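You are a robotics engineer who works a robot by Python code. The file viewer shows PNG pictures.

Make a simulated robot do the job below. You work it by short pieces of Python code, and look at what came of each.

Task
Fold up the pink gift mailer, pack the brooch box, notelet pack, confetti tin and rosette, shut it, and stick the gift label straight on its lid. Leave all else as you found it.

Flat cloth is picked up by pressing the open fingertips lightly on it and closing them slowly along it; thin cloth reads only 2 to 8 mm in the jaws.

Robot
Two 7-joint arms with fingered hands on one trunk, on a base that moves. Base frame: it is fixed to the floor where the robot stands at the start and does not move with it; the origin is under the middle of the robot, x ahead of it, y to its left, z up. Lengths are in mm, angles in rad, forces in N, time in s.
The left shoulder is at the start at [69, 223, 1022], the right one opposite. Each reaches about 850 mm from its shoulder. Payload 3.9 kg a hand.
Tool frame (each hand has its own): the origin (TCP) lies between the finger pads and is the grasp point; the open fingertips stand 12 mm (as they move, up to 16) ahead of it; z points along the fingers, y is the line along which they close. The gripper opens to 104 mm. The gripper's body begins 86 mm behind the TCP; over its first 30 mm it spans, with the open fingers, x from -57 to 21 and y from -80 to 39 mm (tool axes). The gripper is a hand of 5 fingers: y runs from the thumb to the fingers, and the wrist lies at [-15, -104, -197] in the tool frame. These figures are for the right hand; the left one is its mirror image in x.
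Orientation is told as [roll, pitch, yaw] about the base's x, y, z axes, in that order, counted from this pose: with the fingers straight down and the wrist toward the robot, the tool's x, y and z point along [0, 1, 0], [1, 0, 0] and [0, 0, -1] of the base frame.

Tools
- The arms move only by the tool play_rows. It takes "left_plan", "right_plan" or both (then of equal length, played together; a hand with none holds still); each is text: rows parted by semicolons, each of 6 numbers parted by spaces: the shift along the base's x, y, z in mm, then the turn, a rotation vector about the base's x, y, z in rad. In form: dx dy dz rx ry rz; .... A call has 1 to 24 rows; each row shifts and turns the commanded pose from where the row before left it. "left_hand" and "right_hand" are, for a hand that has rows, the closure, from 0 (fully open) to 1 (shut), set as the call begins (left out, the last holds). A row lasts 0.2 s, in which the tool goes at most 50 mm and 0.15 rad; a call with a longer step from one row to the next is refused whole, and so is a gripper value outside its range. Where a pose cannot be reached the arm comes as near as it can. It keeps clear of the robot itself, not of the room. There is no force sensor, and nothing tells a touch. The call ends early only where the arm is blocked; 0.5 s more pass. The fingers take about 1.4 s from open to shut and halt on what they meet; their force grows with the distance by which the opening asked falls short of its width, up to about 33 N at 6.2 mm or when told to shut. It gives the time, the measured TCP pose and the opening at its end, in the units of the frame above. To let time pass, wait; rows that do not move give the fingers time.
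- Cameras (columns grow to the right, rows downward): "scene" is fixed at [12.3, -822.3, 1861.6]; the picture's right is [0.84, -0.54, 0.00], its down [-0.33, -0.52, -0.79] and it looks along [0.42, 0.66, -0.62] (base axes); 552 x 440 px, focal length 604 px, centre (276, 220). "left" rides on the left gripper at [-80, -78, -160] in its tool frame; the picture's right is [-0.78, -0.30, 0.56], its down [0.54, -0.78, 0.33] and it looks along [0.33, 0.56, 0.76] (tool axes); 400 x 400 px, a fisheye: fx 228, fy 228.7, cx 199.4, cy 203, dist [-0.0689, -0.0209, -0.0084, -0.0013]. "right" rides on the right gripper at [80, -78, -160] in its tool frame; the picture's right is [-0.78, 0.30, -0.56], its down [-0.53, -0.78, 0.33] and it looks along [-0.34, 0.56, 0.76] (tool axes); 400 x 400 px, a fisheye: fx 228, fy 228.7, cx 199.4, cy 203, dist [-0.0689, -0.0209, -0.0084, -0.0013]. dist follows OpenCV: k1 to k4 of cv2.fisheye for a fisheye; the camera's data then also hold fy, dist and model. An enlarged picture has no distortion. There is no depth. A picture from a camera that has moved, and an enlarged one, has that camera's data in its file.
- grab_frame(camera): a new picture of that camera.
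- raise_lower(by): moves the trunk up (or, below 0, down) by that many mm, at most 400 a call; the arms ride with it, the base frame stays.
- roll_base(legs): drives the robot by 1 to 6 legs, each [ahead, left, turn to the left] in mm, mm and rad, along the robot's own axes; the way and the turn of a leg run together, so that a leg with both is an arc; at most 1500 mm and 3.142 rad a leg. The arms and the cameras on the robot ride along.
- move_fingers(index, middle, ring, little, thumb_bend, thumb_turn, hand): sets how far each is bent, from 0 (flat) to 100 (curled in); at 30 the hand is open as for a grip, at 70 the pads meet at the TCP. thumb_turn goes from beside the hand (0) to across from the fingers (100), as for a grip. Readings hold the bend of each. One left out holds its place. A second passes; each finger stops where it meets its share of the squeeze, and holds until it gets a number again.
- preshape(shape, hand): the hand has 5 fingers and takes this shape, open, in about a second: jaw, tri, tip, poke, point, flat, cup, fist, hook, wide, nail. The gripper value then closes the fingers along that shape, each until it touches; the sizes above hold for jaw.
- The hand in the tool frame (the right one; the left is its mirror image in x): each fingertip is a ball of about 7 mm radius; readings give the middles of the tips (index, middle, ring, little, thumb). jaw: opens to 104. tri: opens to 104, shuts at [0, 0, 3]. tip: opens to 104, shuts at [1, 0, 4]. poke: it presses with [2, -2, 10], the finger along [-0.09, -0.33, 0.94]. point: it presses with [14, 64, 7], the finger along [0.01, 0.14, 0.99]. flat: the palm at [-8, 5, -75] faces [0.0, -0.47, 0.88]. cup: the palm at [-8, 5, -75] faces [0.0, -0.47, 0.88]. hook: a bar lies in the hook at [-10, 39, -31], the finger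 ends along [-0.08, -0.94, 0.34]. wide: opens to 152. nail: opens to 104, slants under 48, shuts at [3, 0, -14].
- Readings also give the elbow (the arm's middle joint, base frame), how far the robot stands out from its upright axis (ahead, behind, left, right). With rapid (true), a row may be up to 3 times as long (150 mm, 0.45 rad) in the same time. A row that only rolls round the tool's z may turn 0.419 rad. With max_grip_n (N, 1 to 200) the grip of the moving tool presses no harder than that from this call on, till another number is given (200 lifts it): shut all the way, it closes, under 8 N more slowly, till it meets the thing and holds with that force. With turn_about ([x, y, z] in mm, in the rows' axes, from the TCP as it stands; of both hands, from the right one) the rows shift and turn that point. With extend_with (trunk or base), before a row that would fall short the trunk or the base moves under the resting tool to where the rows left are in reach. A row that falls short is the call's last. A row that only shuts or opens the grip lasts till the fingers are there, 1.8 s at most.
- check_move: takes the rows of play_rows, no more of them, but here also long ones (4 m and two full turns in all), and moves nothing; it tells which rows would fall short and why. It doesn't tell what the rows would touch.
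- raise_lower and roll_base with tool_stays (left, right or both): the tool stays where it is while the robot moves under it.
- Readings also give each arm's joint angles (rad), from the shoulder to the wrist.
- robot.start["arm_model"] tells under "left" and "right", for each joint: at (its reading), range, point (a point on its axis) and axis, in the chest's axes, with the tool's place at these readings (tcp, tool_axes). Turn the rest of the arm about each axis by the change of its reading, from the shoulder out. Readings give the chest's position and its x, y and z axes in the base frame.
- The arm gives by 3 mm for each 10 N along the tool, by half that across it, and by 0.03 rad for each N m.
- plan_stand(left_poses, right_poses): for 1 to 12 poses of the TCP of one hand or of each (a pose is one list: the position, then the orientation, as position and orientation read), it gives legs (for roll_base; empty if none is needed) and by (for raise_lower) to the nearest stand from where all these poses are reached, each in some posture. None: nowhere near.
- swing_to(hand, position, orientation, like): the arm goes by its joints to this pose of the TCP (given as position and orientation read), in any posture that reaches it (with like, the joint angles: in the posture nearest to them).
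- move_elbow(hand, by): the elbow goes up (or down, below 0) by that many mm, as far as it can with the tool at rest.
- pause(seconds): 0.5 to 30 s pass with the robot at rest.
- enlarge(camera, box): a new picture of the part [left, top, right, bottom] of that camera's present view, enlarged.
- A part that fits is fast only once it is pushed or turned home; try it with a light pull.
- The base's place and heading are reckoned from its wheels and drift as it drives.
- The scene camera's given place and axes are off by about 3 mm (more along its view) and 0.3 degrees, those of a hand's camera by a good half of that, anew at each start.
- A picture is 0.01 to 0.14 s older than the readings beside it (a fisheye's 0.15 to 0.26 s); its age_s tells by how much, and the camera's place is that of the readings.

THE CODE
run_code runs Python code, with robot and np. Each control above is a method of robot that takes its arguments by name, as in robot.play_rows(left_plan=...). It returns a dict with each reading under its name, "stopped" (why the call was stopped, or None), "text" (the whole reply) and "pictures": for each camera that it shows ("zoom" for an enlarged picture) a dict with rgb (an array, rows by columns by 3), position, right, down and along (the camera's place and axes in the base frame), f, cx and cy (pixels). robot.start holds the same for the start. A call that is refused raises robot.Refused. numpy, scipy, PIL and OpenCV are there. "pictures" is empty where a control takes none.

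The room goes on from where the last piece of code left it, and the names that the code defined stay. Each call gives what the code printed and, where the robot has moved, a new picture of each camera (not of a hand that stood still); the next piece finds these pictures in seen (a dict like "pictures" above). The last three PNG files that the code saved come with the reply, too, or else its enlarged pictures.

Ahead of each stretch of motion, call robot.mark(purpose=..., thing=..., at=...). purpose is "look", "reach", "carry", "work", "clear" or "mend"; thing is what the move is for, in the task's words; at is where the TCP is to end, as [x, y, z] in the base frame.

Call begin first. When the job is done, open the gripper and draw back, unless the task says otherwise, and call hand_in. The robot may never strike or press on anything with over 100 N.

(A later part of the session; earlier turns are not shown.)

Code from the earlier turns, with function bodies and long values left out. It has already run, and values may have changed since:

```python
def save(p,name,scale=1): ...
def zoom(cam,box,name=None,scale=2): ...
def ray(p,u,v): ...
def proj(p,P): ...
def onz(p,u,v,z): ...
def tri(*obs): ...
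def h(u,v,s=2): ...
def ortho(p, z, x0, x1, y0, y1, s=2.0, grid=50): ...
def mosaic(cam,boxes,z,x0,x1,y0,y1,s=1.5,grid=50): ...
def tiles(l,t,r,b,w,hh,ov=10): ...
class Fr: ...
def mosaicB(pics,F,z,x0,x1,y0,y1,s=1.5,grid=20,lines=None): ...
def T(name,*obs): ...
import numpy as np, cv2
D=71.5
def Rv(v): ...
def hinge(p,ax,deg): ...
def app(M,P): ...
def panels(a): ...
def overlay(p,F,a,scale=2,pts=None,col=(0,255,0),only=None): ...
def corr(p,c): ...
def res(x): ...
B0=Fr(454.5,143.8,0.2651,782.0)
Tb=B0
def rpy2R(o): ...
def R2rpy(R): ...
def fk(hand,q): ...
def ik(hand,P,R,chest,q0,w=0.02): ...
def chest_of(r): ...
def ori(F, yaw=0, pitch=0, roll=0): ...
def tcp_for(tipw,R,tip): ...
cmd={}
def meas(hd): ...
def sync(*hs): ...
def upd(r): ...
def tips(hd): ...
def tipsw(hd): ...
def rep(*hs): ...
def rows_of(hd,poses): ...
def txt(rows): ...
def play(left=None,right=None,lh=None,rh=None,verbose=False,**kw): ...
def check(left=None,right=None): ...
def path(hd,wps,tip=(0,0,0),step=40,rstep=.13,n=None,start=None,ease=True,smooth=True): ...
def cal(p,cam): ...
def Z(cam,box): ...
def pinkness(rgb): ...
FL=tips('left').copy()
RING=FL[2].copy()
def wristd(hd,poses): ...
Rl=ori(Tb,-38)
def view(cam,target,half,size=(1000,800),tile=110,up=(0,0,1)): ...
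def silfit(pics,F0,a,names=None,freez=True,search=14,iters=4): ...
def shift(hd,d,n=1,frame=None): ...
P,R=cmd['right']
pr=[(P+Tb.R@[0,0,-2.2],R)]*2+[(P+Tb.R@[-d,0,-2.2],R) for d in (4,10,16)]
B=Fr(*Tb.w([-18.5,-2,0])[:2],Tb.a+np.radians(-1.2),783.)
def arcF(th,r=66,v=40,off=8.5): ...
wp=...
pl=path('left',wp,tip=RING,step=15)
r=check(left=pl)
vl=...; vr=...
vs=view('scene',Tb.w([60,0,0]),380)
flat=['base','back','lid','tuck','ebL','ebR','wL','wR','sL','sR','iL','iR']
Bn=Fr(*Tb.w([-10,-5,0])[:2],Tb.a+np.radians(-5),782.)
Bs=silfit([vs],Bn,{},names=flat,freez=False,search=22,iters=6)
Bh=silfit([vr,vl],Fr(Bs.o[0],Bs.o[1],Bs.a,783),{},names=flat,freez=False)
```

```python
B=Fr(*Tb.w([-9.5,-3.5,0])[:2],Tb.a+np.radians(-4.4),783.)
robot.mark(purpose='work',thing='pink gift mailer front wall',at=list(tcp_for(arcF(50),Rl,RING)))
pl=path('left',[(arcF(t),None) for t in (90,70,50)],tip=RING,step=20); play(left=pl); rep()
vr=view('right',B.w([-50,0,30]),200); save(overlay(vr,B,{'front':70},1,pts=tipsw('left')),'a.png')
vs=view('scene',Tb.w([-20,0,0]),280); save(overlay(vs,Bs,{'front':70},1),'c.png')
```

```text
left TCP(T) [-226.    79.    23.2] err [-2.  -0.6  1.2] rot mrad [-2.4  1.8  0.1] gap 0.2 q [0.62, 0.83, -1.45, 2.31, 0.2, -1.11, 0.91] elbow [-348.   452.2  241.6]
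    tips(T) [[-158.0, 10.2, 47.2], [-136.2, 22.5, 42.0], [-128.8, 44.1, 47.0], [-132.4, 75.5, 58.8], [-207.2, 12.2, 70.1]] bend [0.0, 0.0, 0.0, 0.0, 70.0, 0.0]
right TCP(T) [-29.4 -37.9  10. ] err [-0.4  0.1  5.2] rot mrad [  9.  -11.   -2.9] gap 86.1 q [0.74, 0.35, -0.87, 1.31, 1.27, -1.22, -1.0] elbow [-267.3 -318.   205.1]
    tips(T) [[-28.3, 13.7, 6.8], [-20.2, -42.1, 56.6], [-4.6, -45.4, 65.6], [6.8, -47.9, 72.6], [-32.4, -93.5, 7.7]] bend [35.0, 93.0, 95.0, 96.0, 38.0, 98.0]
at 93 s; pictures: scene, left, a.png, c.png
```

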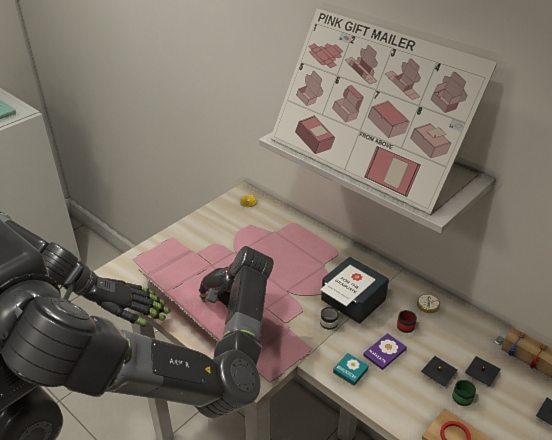

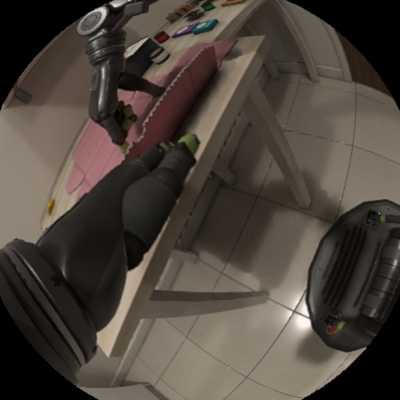

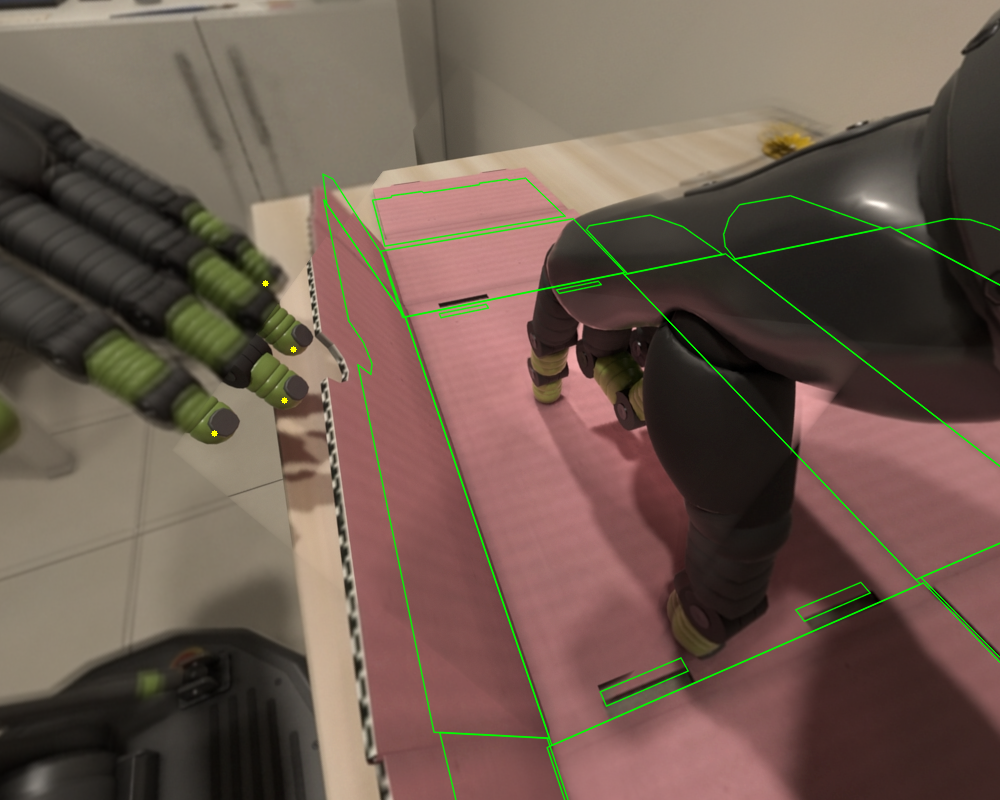

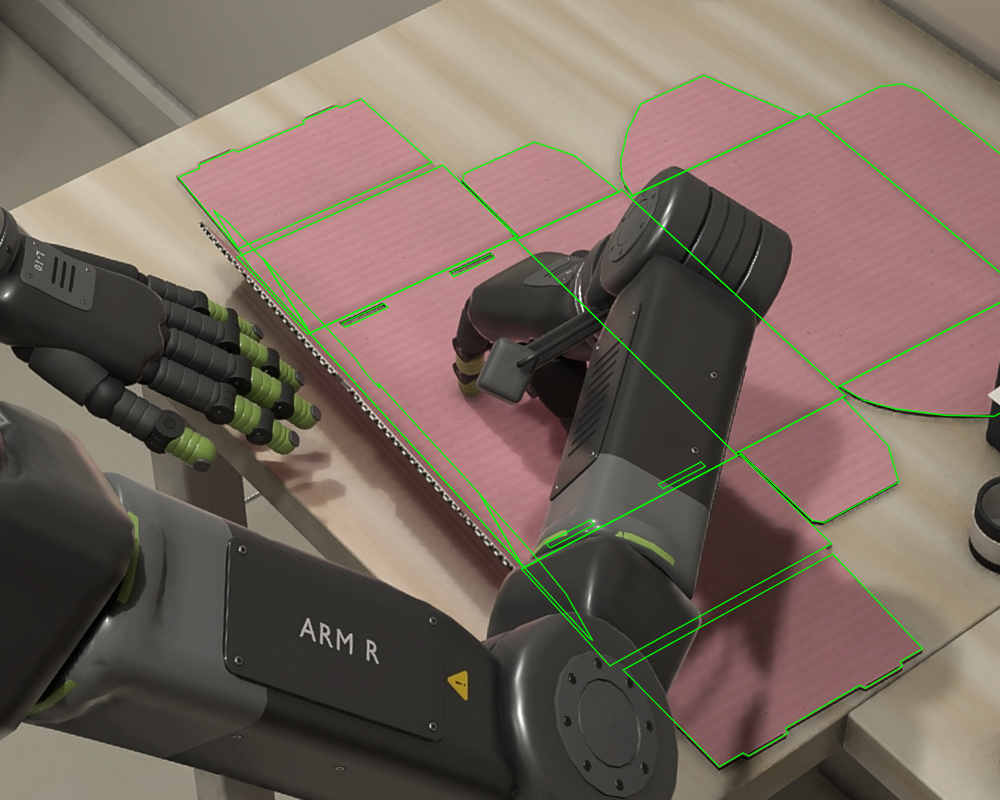

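```python
Rh=ori(B,90,pitch=0.7)
P,R=cmd['right']
robot.mark(purpose='work',thing='pink gift mailer front wall',at=list(B.w([26,-8,6])))
pr=path('right',[(P+[0,0,14],R),(B.w([26,-8,18]),Rh),(B.w([26,-8,12]),Rh)],step=20); pr+= [(B.w([26,-8,8]),Rh),(B.w([26,-8,5]),Rh)]
Rl=ori(B,-30)
pl=path('left',[(arcF(50,60,22),Rl)],tip=RING,n=len(pr))
play(left=pl,right=pr); rep()
```

```text
left TCP(T) [-225.1   54.7   17.7] err [-1.7 -0.4  0.3] rot mrad [-1.9  2.5 -2.7] gap 0.2 q [0.59, 0.73, -1.44, 2.28, 0.14, -1.21, 0.96] elbow [-342.7  428.   217.2]
    tips(T) [[-153.1, -9.9, 41.6], [-132.1, 3.7, 36.4], [-126.0, 25.7, 41.4], [-131.5, 56.8, 53.3], [-202.3, -10.9, 64.6]] bend [0.0, 0.0, 0.0, 0.0, 70.0, 0.0]
right TCP(T) [ 15.8 -14.2   7.7] err [ 0.  -0.8  1.7] rot mrad [  4.3 -11.4  -4. ] gap 98.7 q [0.84, 0.21, -0.87, 1.07, 1.24, -1.18, -1.01] elbow [-238.5 -275.5  223.6]
    tips(T) [[19.8, 43.9, 5.6], [24.7, -18.3, 54.3], [40.0, -22.7, 63.4], [51.2, -26.0, 70.5], [10.3, -74.8, 6.5]] bend [31.0, 93.0, 95.0, 96.0, 30.0, 97.0]
at 96 s; pictures: scene, right, left
```

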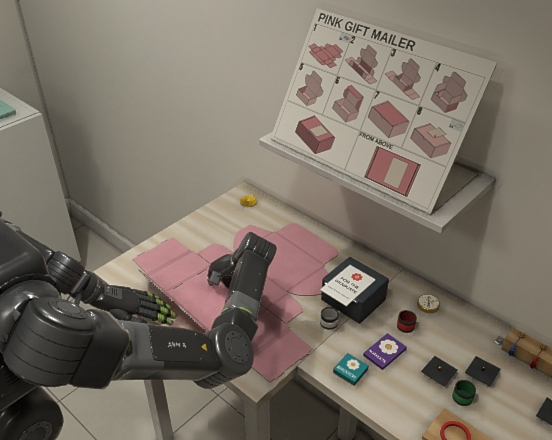

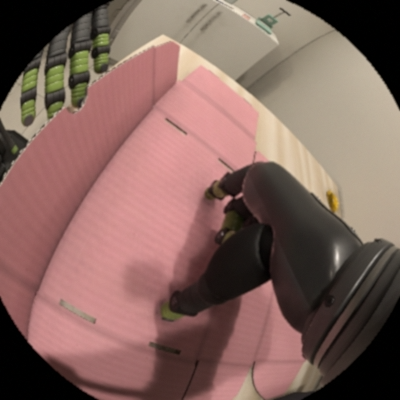

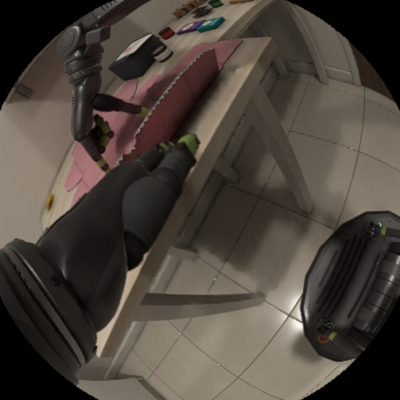

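```python
def rawv(p,cam,target,half,size=(800,640),up=(0,0,1)):
    c=cal(p,cam); d=np.array(target,float)-c['position']; dist=np.linalg.norm(d); d/=dist
    rt=np.cross(d,up); rt/=np.linalg.norm(rt); dn=np.cross(d,rt)
    Wd,Hh=size; V=dict(position=c['position'],right=rt,down=dn,along=d,f=Wd/2*dist/half,cx=Wd/2,cy=Hh/2)
    xx,yy=np.meshgrid((np.arange(Wd)+.5-Wd/2)/V['f'],(np.arange(Hh)+.5-Hh/2)/V['f'])
    uv=proj(c,c['position']+100*(xx[...,None]*rt+yy[...,None]*dn+d)).astype(np.float32); o=.5 if cam=='scene' else 0
    V['rgb']=cv2.remap(np.ascontiguousarray(p['rgb']),uv[...,0]-o,uv[...,1]-o,cv2.INTER_CUBIC); return V
def snap(cam): return robot.grab_frame(camera=cam)['pictures'][cam]
robot.mark(purpose='work',thing='pink gift mailer front wall',at=list(tcp_for(arcF(143,60,22),Rl,RING)))
pl=path('left',[(arcF(t,60,22),None) for t in (65,80,95,110,125,135,143)],tip=RING,step=16)
r=play(left=pl); rep(); pmax=snap('right')
pl=path('left',[(arcF(t,60,22),None) for t in (125,105,85,68)],tip=RING,step=25)
play(left=pl); rep()
v1=rawv(pmax,'right',B.w([-50,0,30]),200); save(overlay(v1,B,{'front':145},1),'b.png')
vr=view('right',B.w([-50,0,30]),200); save(overlay(vr,B,{'front':90},1,pts=tipsw('left')),'a.png')
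vs=view('scene',Tb.w([-20,0,0]),280); save(overlay(vs,Bs,{'front':90},1),'c.png')
```

```text
left TCP(T) [-136.7   47.1   23.8] err [-0.9 -1.3  4. ] rot mrad [-10.7  -8.4  -8.7] gap 0.2 q [0.74, 0.66, -1.37, 2.06, 0.36, -1.09, 0.84] elbow [-300.5  411.1  233.7]
    tips(T) [[-65.4, -17.7, 49.1], [-45.1, -5.5, 43.5], [-37.1, 18.3, 48.7], [-43.4, 49.0, 60.4], [-114.9, -18.2, 71.5]] bend [0.0, 0.0, 0.0, 0.0, 70.0, 0.0]
right TCP(T) [ 18.1 -11.2  10.5] err [2.3 2.2 4.5] rot mrad [  9.2 -13.8  -5. ] gap 91.7 q [0.84, 0.21, -0.87, 1.07, 1.24, -1.18, -1.01] elbow [-237.5 -272.6  223.9]
    tips(T) [[22.3, 42.4, 7.6], [26.9, -15.6, 57.1], [42.1, -20.0, 66.2], [53.3, -23.3, 73.3], [13.6, -68.7, 9.2]] bend [34.0, 93.0, 95.0, 96.0, 34.0, 97.0]
left TCP(T) [-211.4   54.9   30.7] err [-2.6  0.9  1.4] rot mrad [-4.4  0.6 -2.7] gap 0.2 q [0.64, 0.72, -1.42, 2.28, 0.21, -1.22, 0.95] elbow [-333.2  427.6  224.2]
    tips(T) [[-139.4, -9.6, 54.9], [-116.2, 3.2, 51.3], [-111.4, 26.4, 56.7], [-117.8, 57.1, 66.4], [-188.7, -10.5, 77.8]] bend [0.0, 0.0, 0.0, 0.0, 70.0, 0.0]
right TCP(T) [ 17.5 -11.2   9.8] err [1.7 2.3 3.8] rot mrad [ 17.4 -11.4  -3.1] gap 91.2 q [0.84, 0.22, -0.87, 1.07, 1.24, -1.18, -1.01] elbow [-237.5 -272.6  223.9]
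    tips(T) [[21.6, 40.6, 6.0], [26.4, -15.9, 56.4], [41.7, -20.4, 65.4], [52.9, -23.7, 72.4], [12.5, -71.1, 8.4]] bend [35.0, 93.0, 95.0, 96.0, 33.0, 98.0]
at 124 s; pictures: scene, right, left, b.png, a.png, c.png
```

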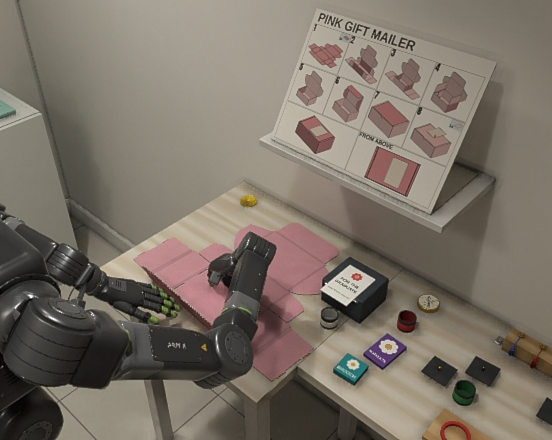

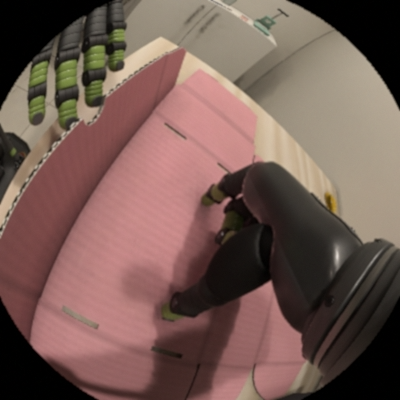

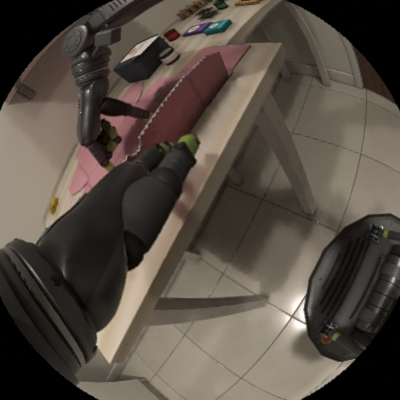

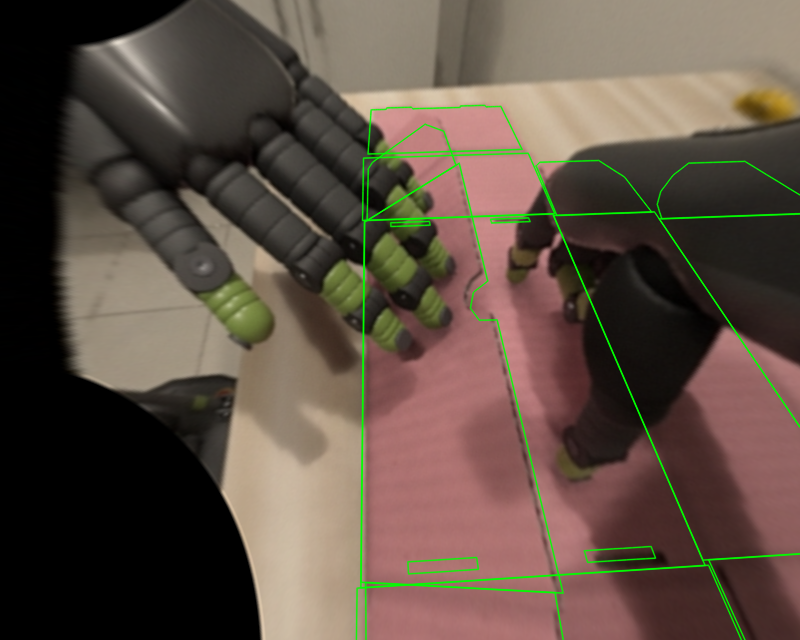

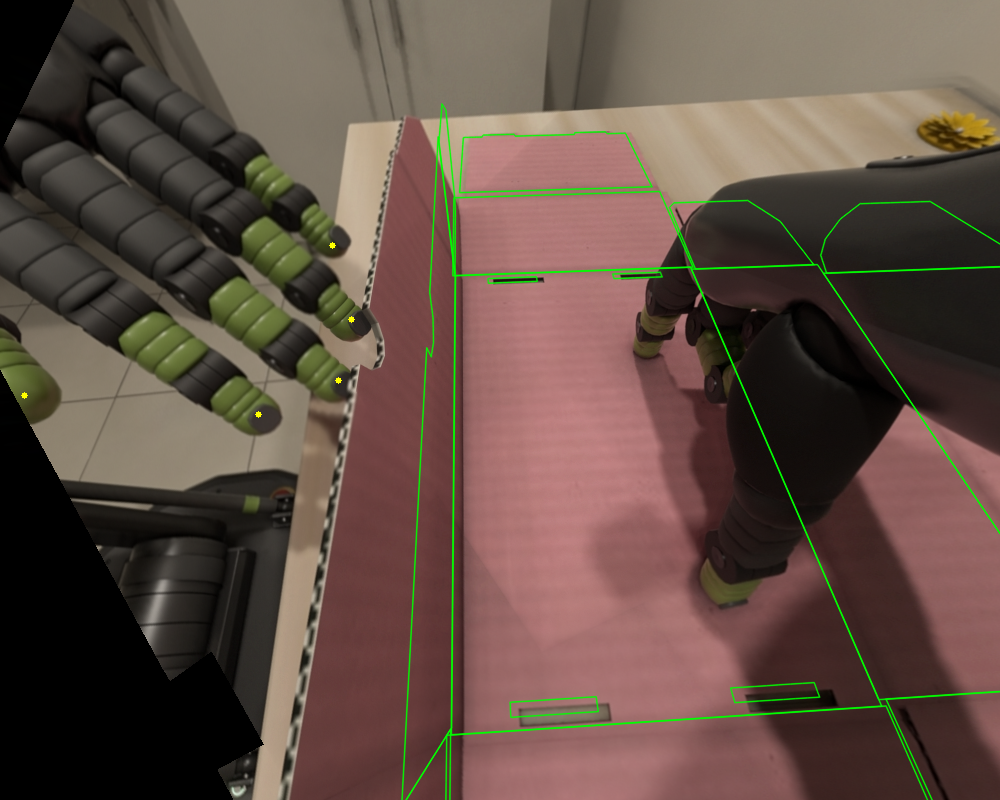

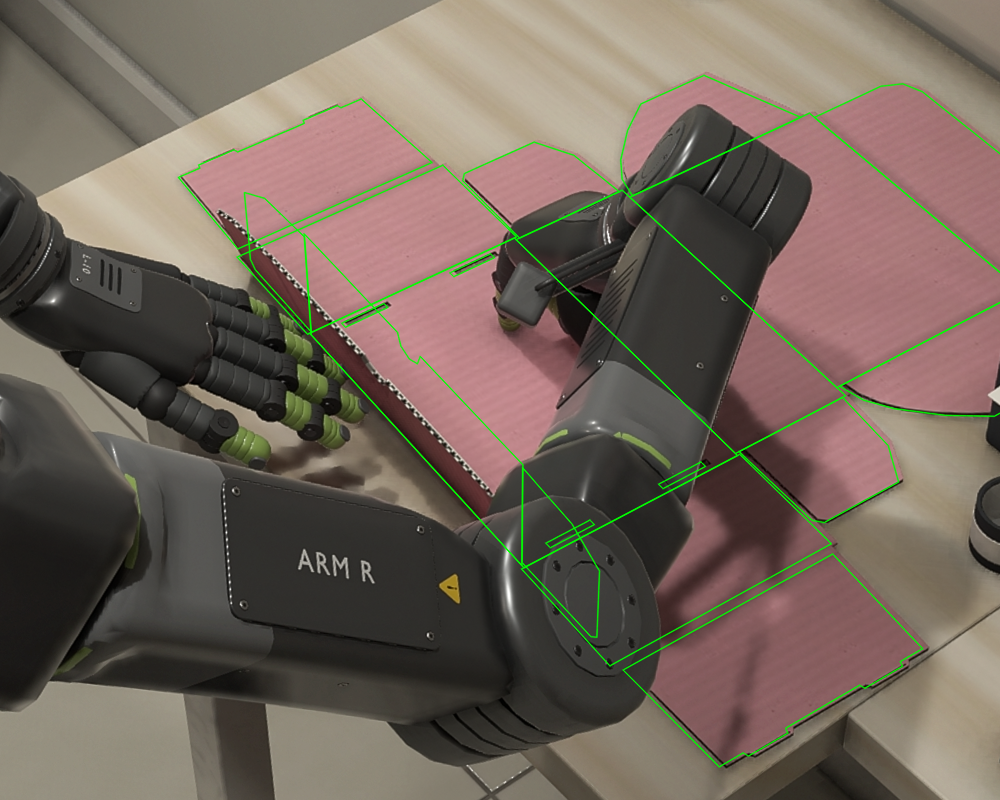

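```python
def multi(p,F,alist,only,cols=((0,255,0),(255,255,0),(0,255,255),(255,0,0))):
    q=dict(p)
    for a,c in zip(alist,cols): q['rgb']=overlay(q,F,a,1,col=c,only=only)
    return q['rgb']
Bs=silfit([vs],Bs,{},names=flat,freez=False)
vs2=view('scene',B.w([-90,60,40]),130)
save(multi(vs2,Bs,[{'front':a} for a in (65,70,75)],['front','efL']),'a.png')
vl=view('left',B.w([-90,-60,30]),150); save(multi(vl,B,[{'front':a} for a in (65,70,75)],['front','efR']),'b.png')
```

```text
silfit n 147 rms px 2.83 T [-6.1 -3.   0. ] yaw -4.22
at 136 s; pictures: a.png, b.png
```

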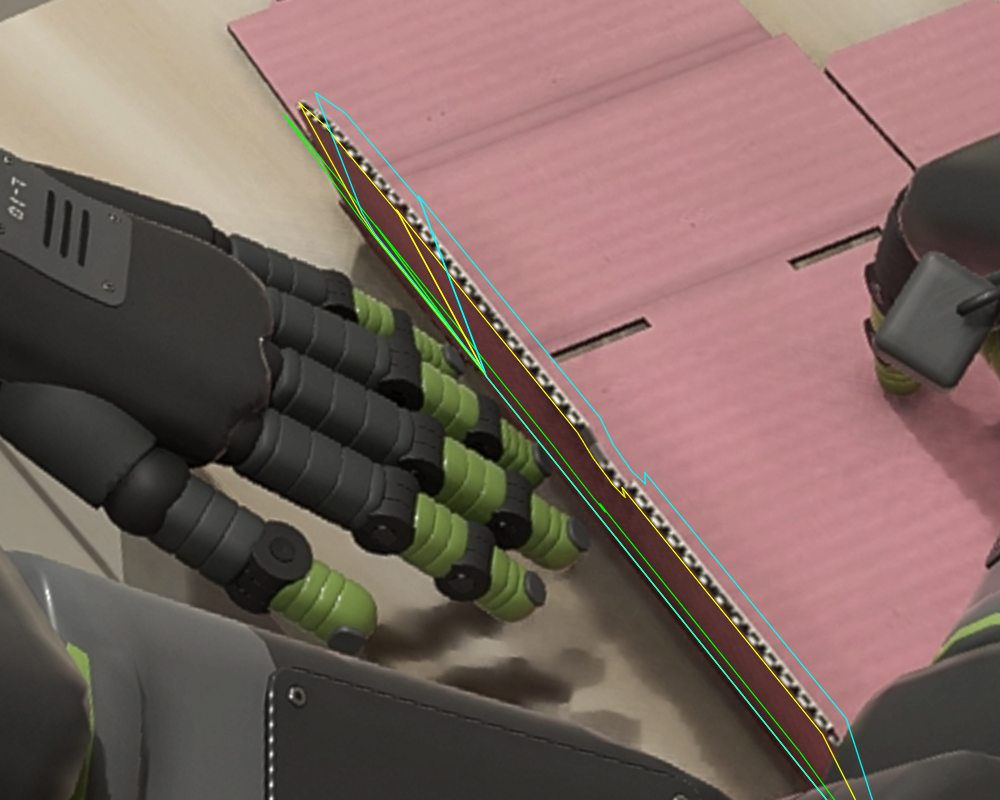

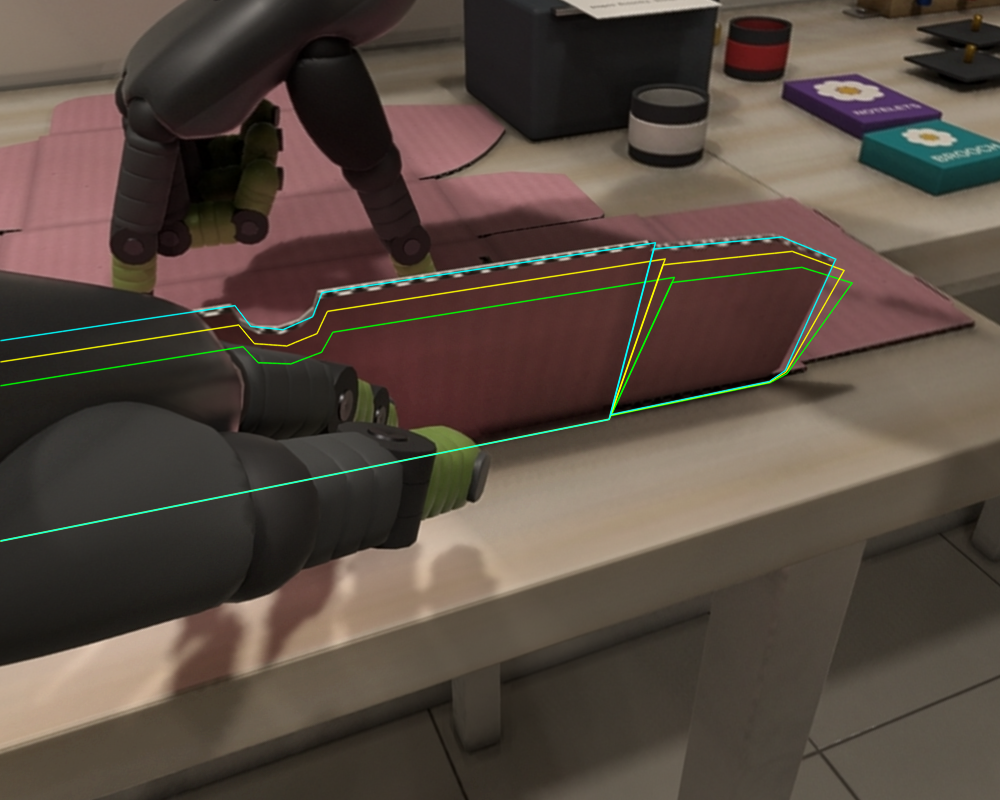

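```python
B=Fr(*Tb.w([-7,-4,0])[:2],Tb.a+np.radians(-4.3),783.)
robot.mark(purpose='work',thing='pink gift mailer front wall',at=list(tcp_for(arcF(168,58,22),Rl,RING)))
pl=path('left',[(arcF(t,58,22),None) for t in (85,100,115,130,145,158,168)],tip=RING,step=20)
pl+= [pl[-1]]*8
r=play(left=pl); rep('left'); pmax=snap('right')
pl=path('left',[(arcF(t,58,22),None) for t in (145,120,95,68)],tip=RING,step=28)
play(left=pl); rep('left')
v1=rawv(pmax,'right',B.w([-50,0,30]),200); save(multi(v1,B,[{'front':a} for a in (155,165,175)],['front']),'b.png')
vs2=view('scene',B.w([-70,60,40]),130)
save(multi(vs2,Bs,[{'front':a} for a in (75,80,85,90)],['front','efL']),'a.png')
```

```text
left TCP(T) [-119.7   41.4    8. ] err [ 1.5 -5.5 10.7] rot mrad [-29.1 -59.  -20.4] gap 0.2 q [0.72, 0.64, -1.38, 1.99, 0.3, -0.99, 0.83] elbow [-303.6  406.1  227. ]
    tips(T) [[-50.5, -23.6, 38.1], [-28.0, -10.5, 34.5], [-22.1, 12.7, 38.8], [-28.4, 43.0, 49.2], [-101.1, -23.2, 57.9]] bend [0.0, 0.0, 0.0, 0.0, 70.0, 0.0]
left TCP(T) [-208.9   54.4   29.4] err [-3.3  1.2  1.9] rot mrad [-3.6  0.  -2.7] gap 0.2 q [0.64, 0.72, -1.42, 2.27, 0.21, -1.22, 0.94] elbow [-329.3  426.9  222.9]
    tips(T) [[-137.0, -10.1, 53.6], [-115.5, 3.6, 47.8], [-109.2, 26.8, 53.7], [-115.3, 56.7, 65.2], [-186.3, -11.0, 76.4]] bend [0.0, 0.0, 0.0, 0.0, 70.0, 0.0]
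at 145 s; pictures: scene, left, b.png, a.png
```

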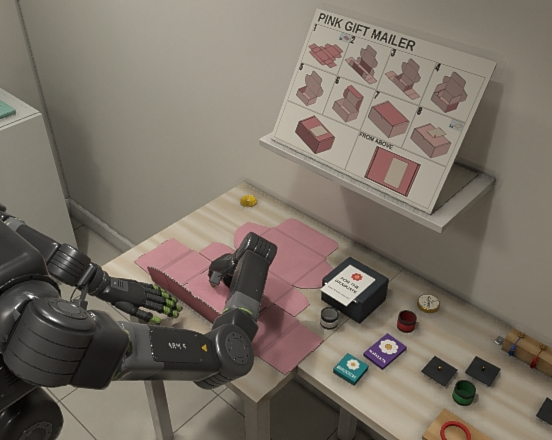

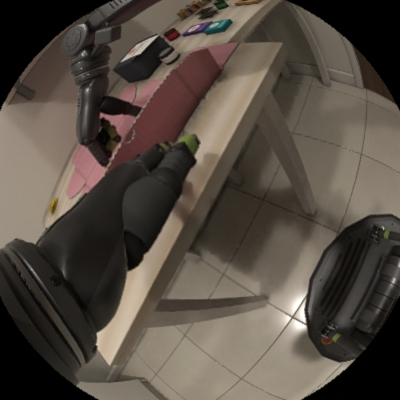

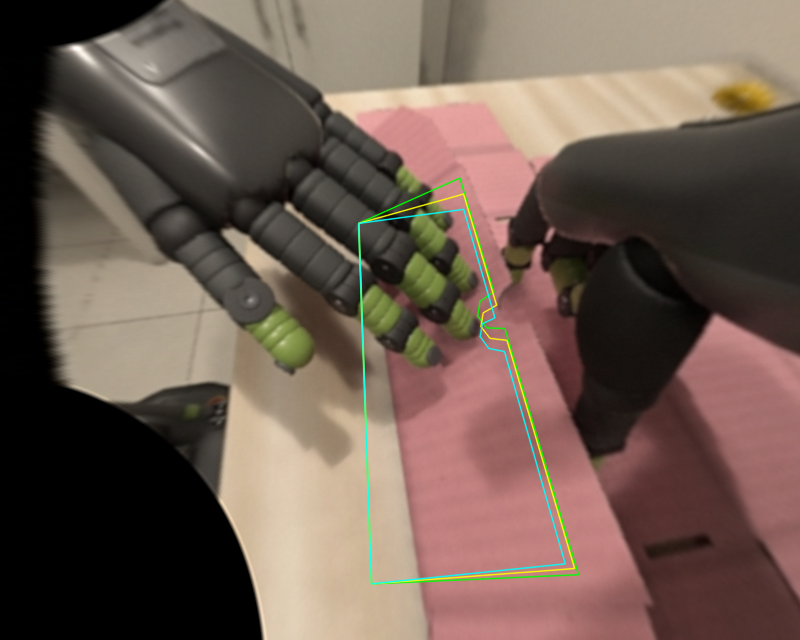

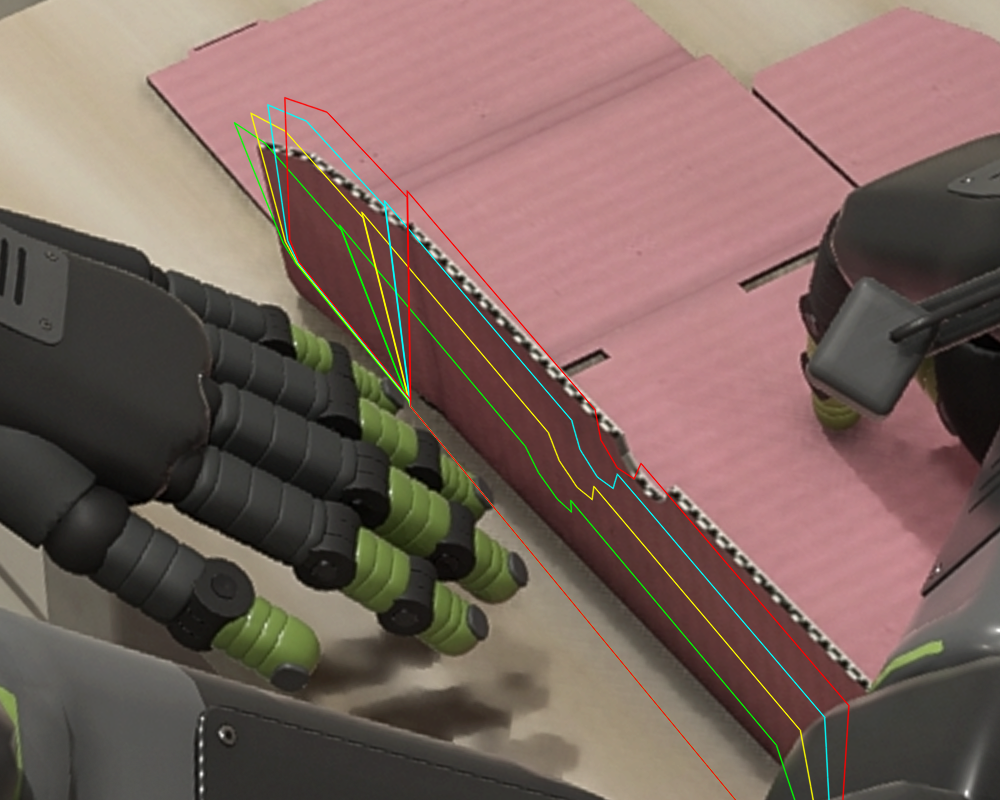

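```python
vs=view('scene',Tb.w([60,0,0]),380)
Bs=silfit([vs],Fr(*Tb.w([5,-10,0])[:2],Tb.a+np.radians(-1),782.),{},names=flat,freez=False,search=20,iters=7)
save(overlay(vs,Bs,{'front':82},1),'c.png')
save(multi(vs2,Bs,[{'front':a} for a in (75,80,85,90)],['front','efL']),'a.png'); rep('right')
```

```text
silfit n 193 rms px 4.33 T [ 8.1 -8.3  0. ] yaw -0.29
right TCP(T) [ 16.5 -12.9  11.1] err [0.7 0.6 5.1] rot mrad [ 19.2 -13.6  -6.1] gap 91.9 q [0.84, 0.22, -0.87, 1.08, 1.25, -1.18, -1.01] elbow [-238.6 -276.3  222.8]
    tips(T) [[19.9, 34.8, 6.9], [25.3, -17.7, 57.7], [40.5, -22.2, 66.7], [51.7, -25.6, 73.8], [11.3, -72.7, 9.6]] bend [37.0, 93.0, 95.0, 96.0, 33.0, 98.0]
at 155 s; pictures: c.png, a.png
```

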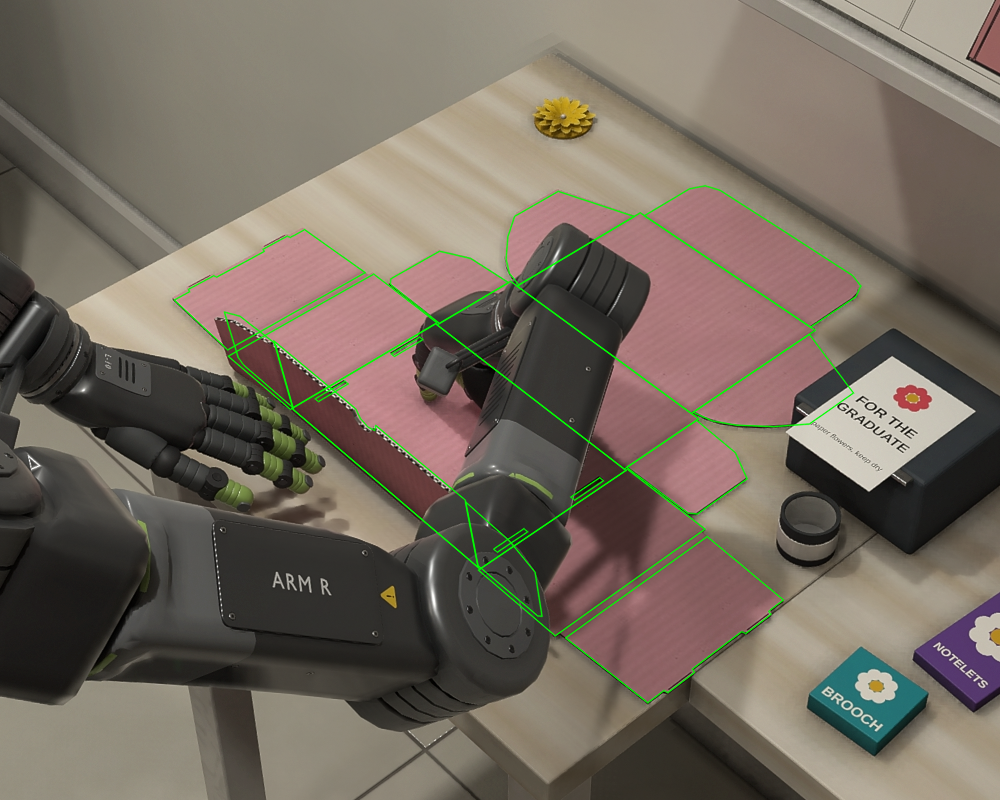

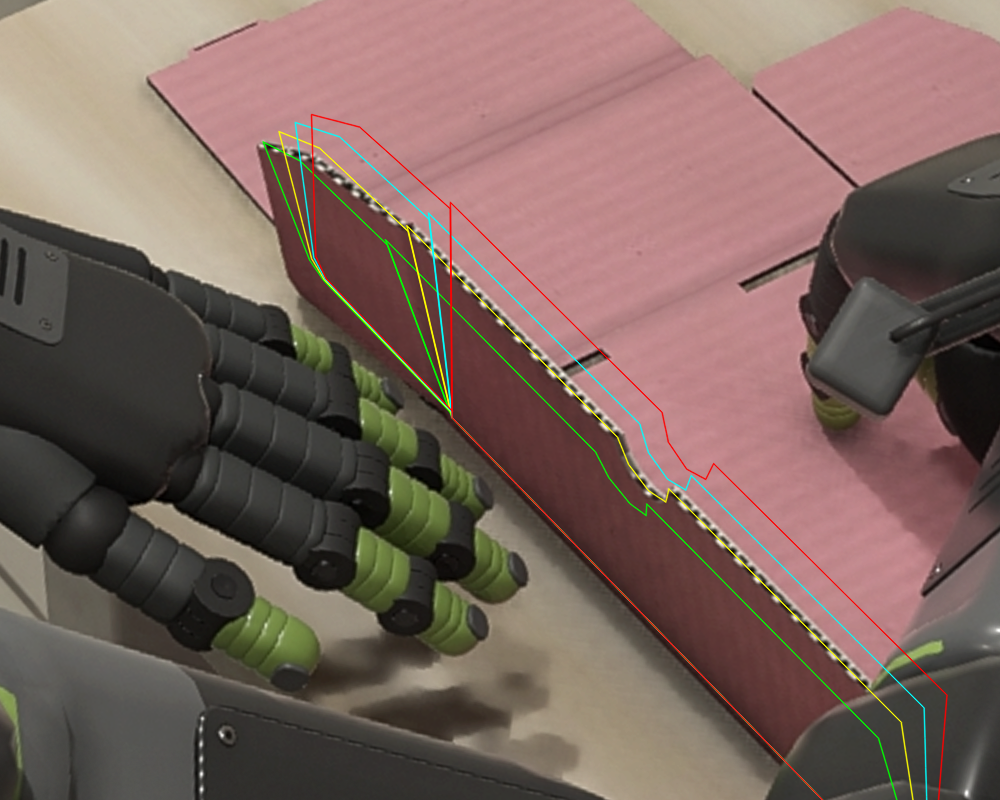

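```python
B=Fr(*Tb.w([7,-9.5,0])[:2],Tb.a+np.radians(-0.3),782.5)
IDX=FL[0].copy()
Rl2=ori(Tb,-70,pitch=-10)
pl=path('left',[(Tb.w([-150,50,62]),ori(Tb,-48)),(Tb.w([-135,170,75]),ori(Tb,-70)),(Tb.w([-40,245,75]),Rl2),(Tb.w([50,235,30]),Rl2)],tip=IDX,step=42)
P,R=cmd['right']
pr=path('right',[(P+[0,0,30],R),(B.w([-5,10,100]),ori(B,55)),(B.w([-62,65,102]),ori(B,0))],n=len(pl))
print(len(pl),len(pr),wristd('left',pl)); check(left=pl,right=pr)
Rp=ori(B,0)
pr2=path('right',[(B.w([-75,70,14]),Rp),(Tb.w([-187,70,14]),ori(Tb,0)),(Tb.w([-190,70,1]),ori(Tb,0,pitch=-15))],start=pr[-1])
check(right=pr+pr2)
```

```text
12 12 [300, 294, 304, 326, 359, 394, 434, 480, 516, 545, 581, 600]
every row is in reach
left fingertips at the last pose, as now bent (base frame): [[440.0, 383.0, 813.0], [465.0, 388.0, 809.0], [478.0, 407.0, 813.0], [482.0, 440.0, 821.0], [391.0, 402.0, 828.0]]
right fingertips at the last pose, as now bent (base frame): [[434.0, 196.0, 880.0], [385.0, 173.0, 932.0], [386.0, 157.0, 940.0], [387.0, 146.0, 947.0], [329.0, 167.0, 884.0]]
right hand would fall short: row 17, 18, 19, 20, 21, 22 (row 17: the arm would meet the other arm; short by 14.0 mm and 0.0 rad; another posture of the arm reaches the last pose; with extend_with the robot looks for a place from which the rows are in reach)
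right fingertips at the last pose, as now bent (base frame): [[299.0, 174.0, 791.0], [239.0, 148.0, 828.0], [239.0, 132.0, 835.0], [238.0, 120.0, 841.0], [197.0, 146.0, 767.0]]
at 158 s; pictures: scene
```

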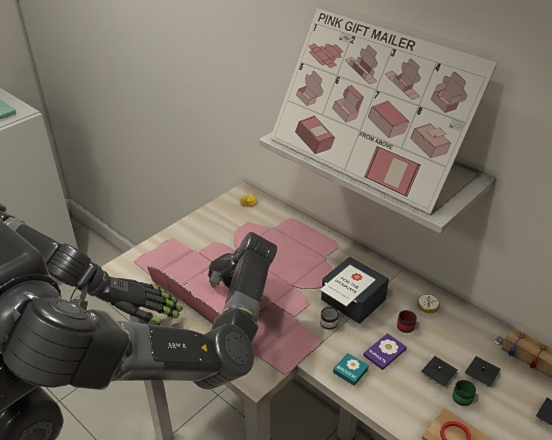

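```python
robot.mark(purpose='reach',thing='pink gift mailer front wall',at=list(B.w([-75,70,14])))
play(left=pl,right=pr)
upd(robot.preshape(shape='jaw',hand='right')); rep()
vl=view('left',B.w([0,60,30]),260); vr=view('right',B.w([-20,60,20]),260)
Bh=silfit([vl,vr],B,{},names=flat,freez=True)
save(overlay(vl,Bh,{'front':80},1,pts=tipsw('right')),'a.png'); save(overlay(vr,Bh,{'front':80},1,pts=tipsw('right')),'b.png')
```

```text
left TCP(T) [ 30.2 324.4 -11.4] err [-0.6  0.4 -1.1] rot mrad [-0.8  0.8 -3.5] gap 0.2 q [1.0, 0.77, -1.37, 0.79, 2.36, -1.02, -1.69] elbow [-275.5  438.6  300.6]
    tips(T) [[49.1, 235.3, 28.9], [74.8, 233.2, 24.9], [93.1, 249.1, 29.4], [105.0, 278.5, 37.0], [7.3, 266.4, 44.5]] bend [0.0, 0.0, 0.0, 0.0, 70.0, 0.0]
right TCP(T) [-53.8  55.3 103.7] err [ 0.9 -0.5  1.2] rot mrad [-11.   -4.9  -2.9] gap 95.2 q [0.64, 0.0, -0.96, 1.74, -0.03, -1.74, 0.96] elbow [-280.5 -205.6  175.2]
    tips(T) [[4.0, 60.6, 100.4], [-2.5, 45.8, 100.3], [-3.5, 27.5, 102.0], [-5.7, 13.4, 119.9], [-113.9, 56.0, 102.4]] bend [31.0, 36.0, 37.0, 41.0, 34.0, 97.0]
silfit n 300 rms px 4.94 T [  4.  -10.5   3.5] yaw -0.85
at 164 s; pictures: scene, right, left, a.png, b.png
```

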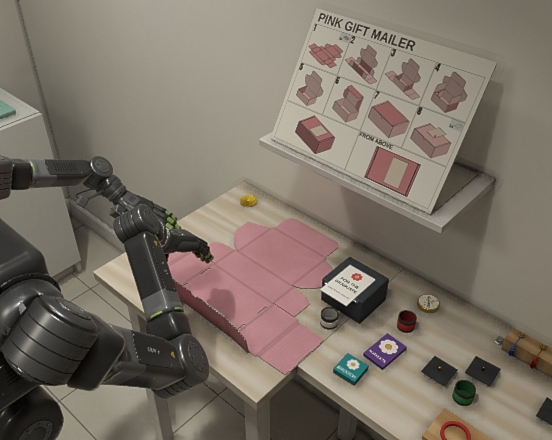

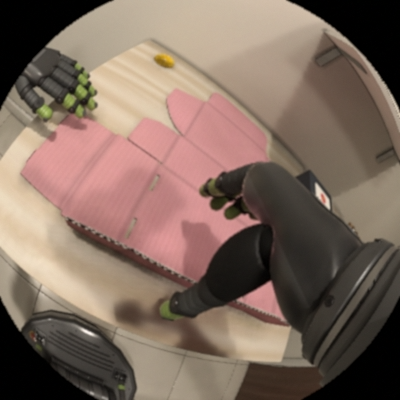

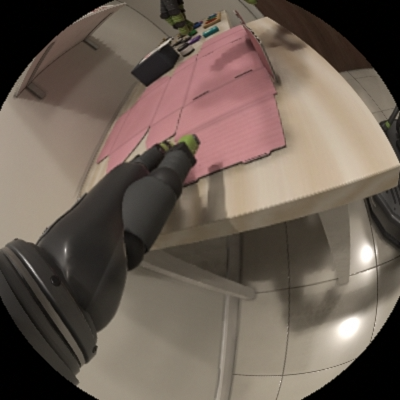

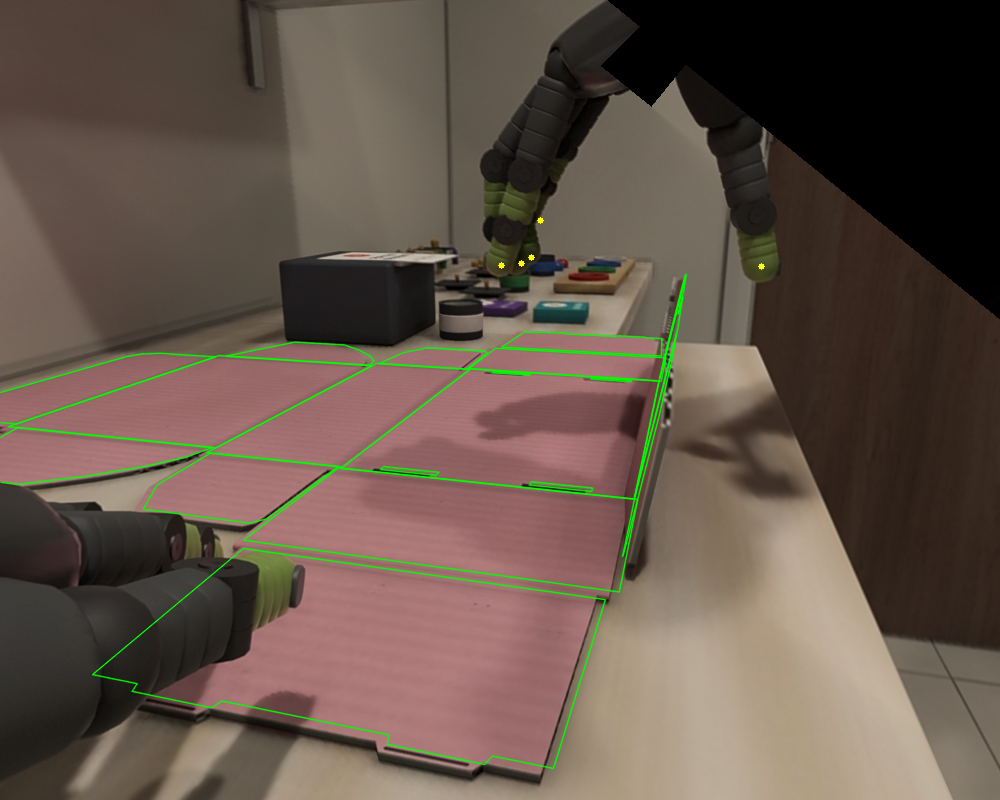

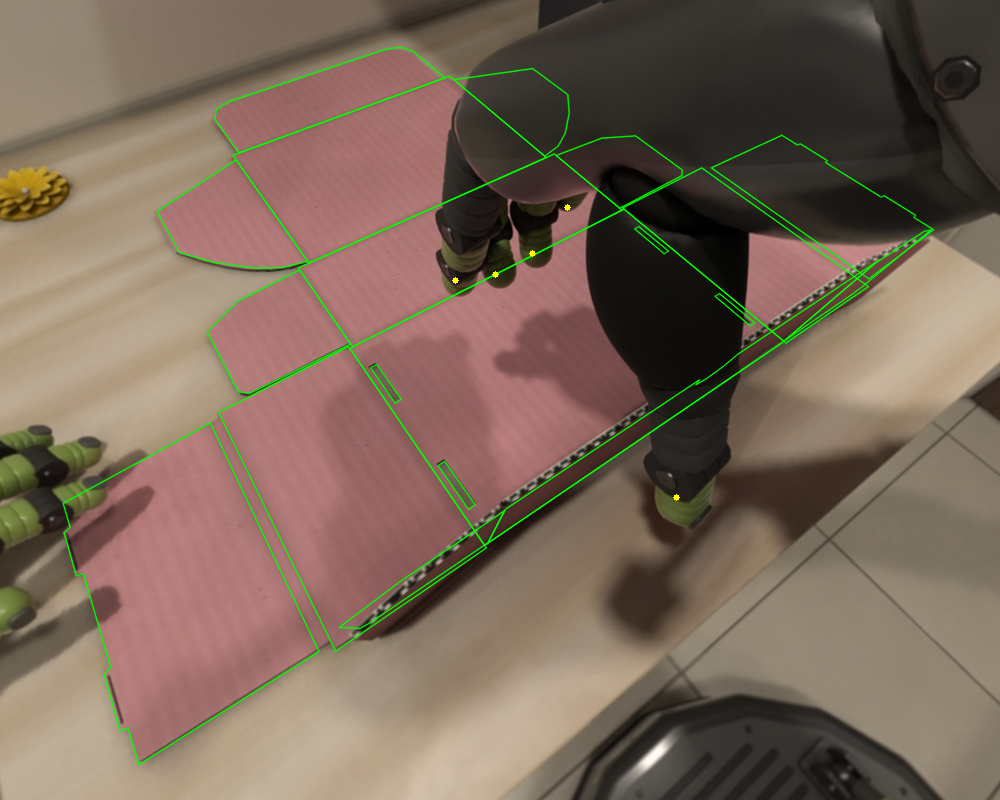

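```python
B=Fr(*Tb.w([5.5,-9,0])[:2],Tb.a+np.radians(-0.6),782.5)
Rp=ori(B,0)
pr=path('right',[(B.w([-74,70,60]),Rp),(B.w([-75,70,14]),Rp)],step=22)
pr2=path('right',[(Tb.w([-187,70,14]),ori(Tb,0)),(Tb.w([-189,70,1]),ori(Tb,0,pitch=-12))],start=pr[-1])
r=check(right=pr+pr2)
play(right=pr,rh=0.5)
play(right=[cmd['right']]*2,rh=1.0,max_grip_n=14); rep('right')
vl=view('left',B.w([-60,60,50]),150); save(overlay(vl,B,{'front':80},1,pts=tipsw('right'),only=['front','base']),'a.png')
```

```text
every row is in reach
right fingertips at the last pose, as now bent (base frame): [[308.0, 182.0, 793.0], [313.0, 166.0, 792.0], [317.0, 150.0, 796.0], [315.0, 133.0, 814.0], [197.0, 146.0, 770.0]]
right TCP(T) [-69.6  60.   15.9] err [-0.8 -1.7  1.4] rot mrad [-10.    0.1   0.4] gap 0.7 q [0.52, 0.04, -1.04, 1.62, -0.11, -1.53, 1.05] elbow [-316.6 -213.9  156. ]
    tips(T) [[-62.5, 65.1, 11.0], [-60.7, 49.0, 13.3], [-62.5, 32.1, 15.7], [-63.5, 17.7, 27.5], [-74.9, 60.8, 13.6]] bend [70.0, 70.0, 70.0, 71.0, 70.0, 100.0]
at 168 s; pictures: scene, right, a.png
```

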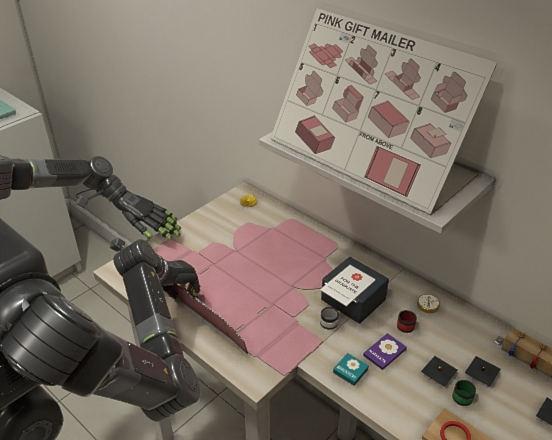

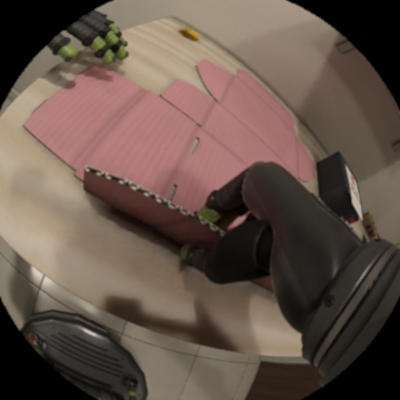

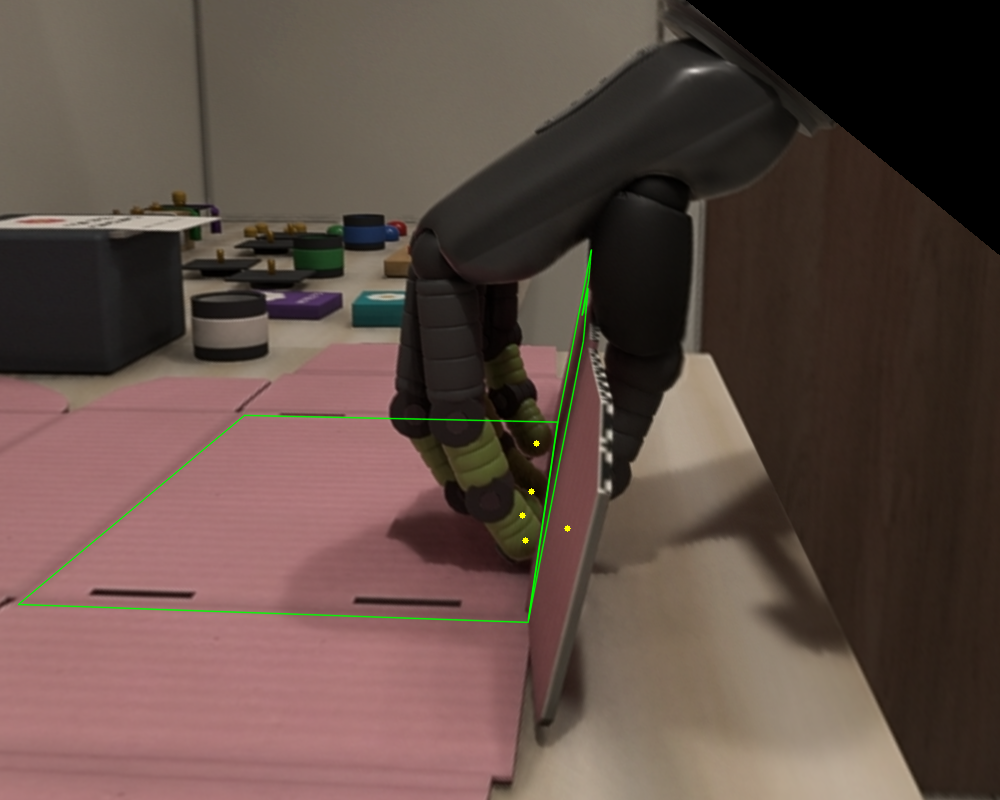

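```python
robot.mark(purpose='work',thing='pink gift mailer',at=list(Tb.w([-193,70,1])))
pr=path('right',[(Tb.w([-190,70,14.5]),ori(Tb,0))],step=28)
play(right=pr)
vr=view('right',Tb.w([-130,100,0]),260)
B=silfit([vr],Fr(*Tb.w([-116,0,0])[:2],Tb.a,784.),{},names=flat,freez=False,search=20)
im=overlay(vr,B,{'front':80},1)
for ue in (-150,-154,-158):
    q=proj(vr,Tb.w([[ue,v,-2.5] for v in np.linspace(100,300,5)])); cv2.polylines(im,[q.astype(np.int32)],False,(255,255,0),1)
save(im,'a.png'); rep('right')
```

```text
silfit n 163 rms px 4.36 T [-122.3   -4.1    2. ] yaw -2.89
right TCP(T) [-190.7   69.8   14.4] err [-0.7 -0.2 -0.1] rot mrad [-8.  -5.  -2.1] gap 0.8 q [0.33, 0.07, -1.21, 1.9, -0.3, -1.72, 1.16] elbow [-373.9 -226.5  125.6]
    tips(T) [[-183.5, 74.9, 9.6], [-181.7, 58.9, 11.8], [-183.9, 42.3, 15.2], [-184.3, 27.5, 26.0], [-196.0, 70.5, 12.1]] bend [70.0, 70.0, 70.0, 71.0, 70.0, 100.0]
at 170 s; pictures: scene, right, a.png
```

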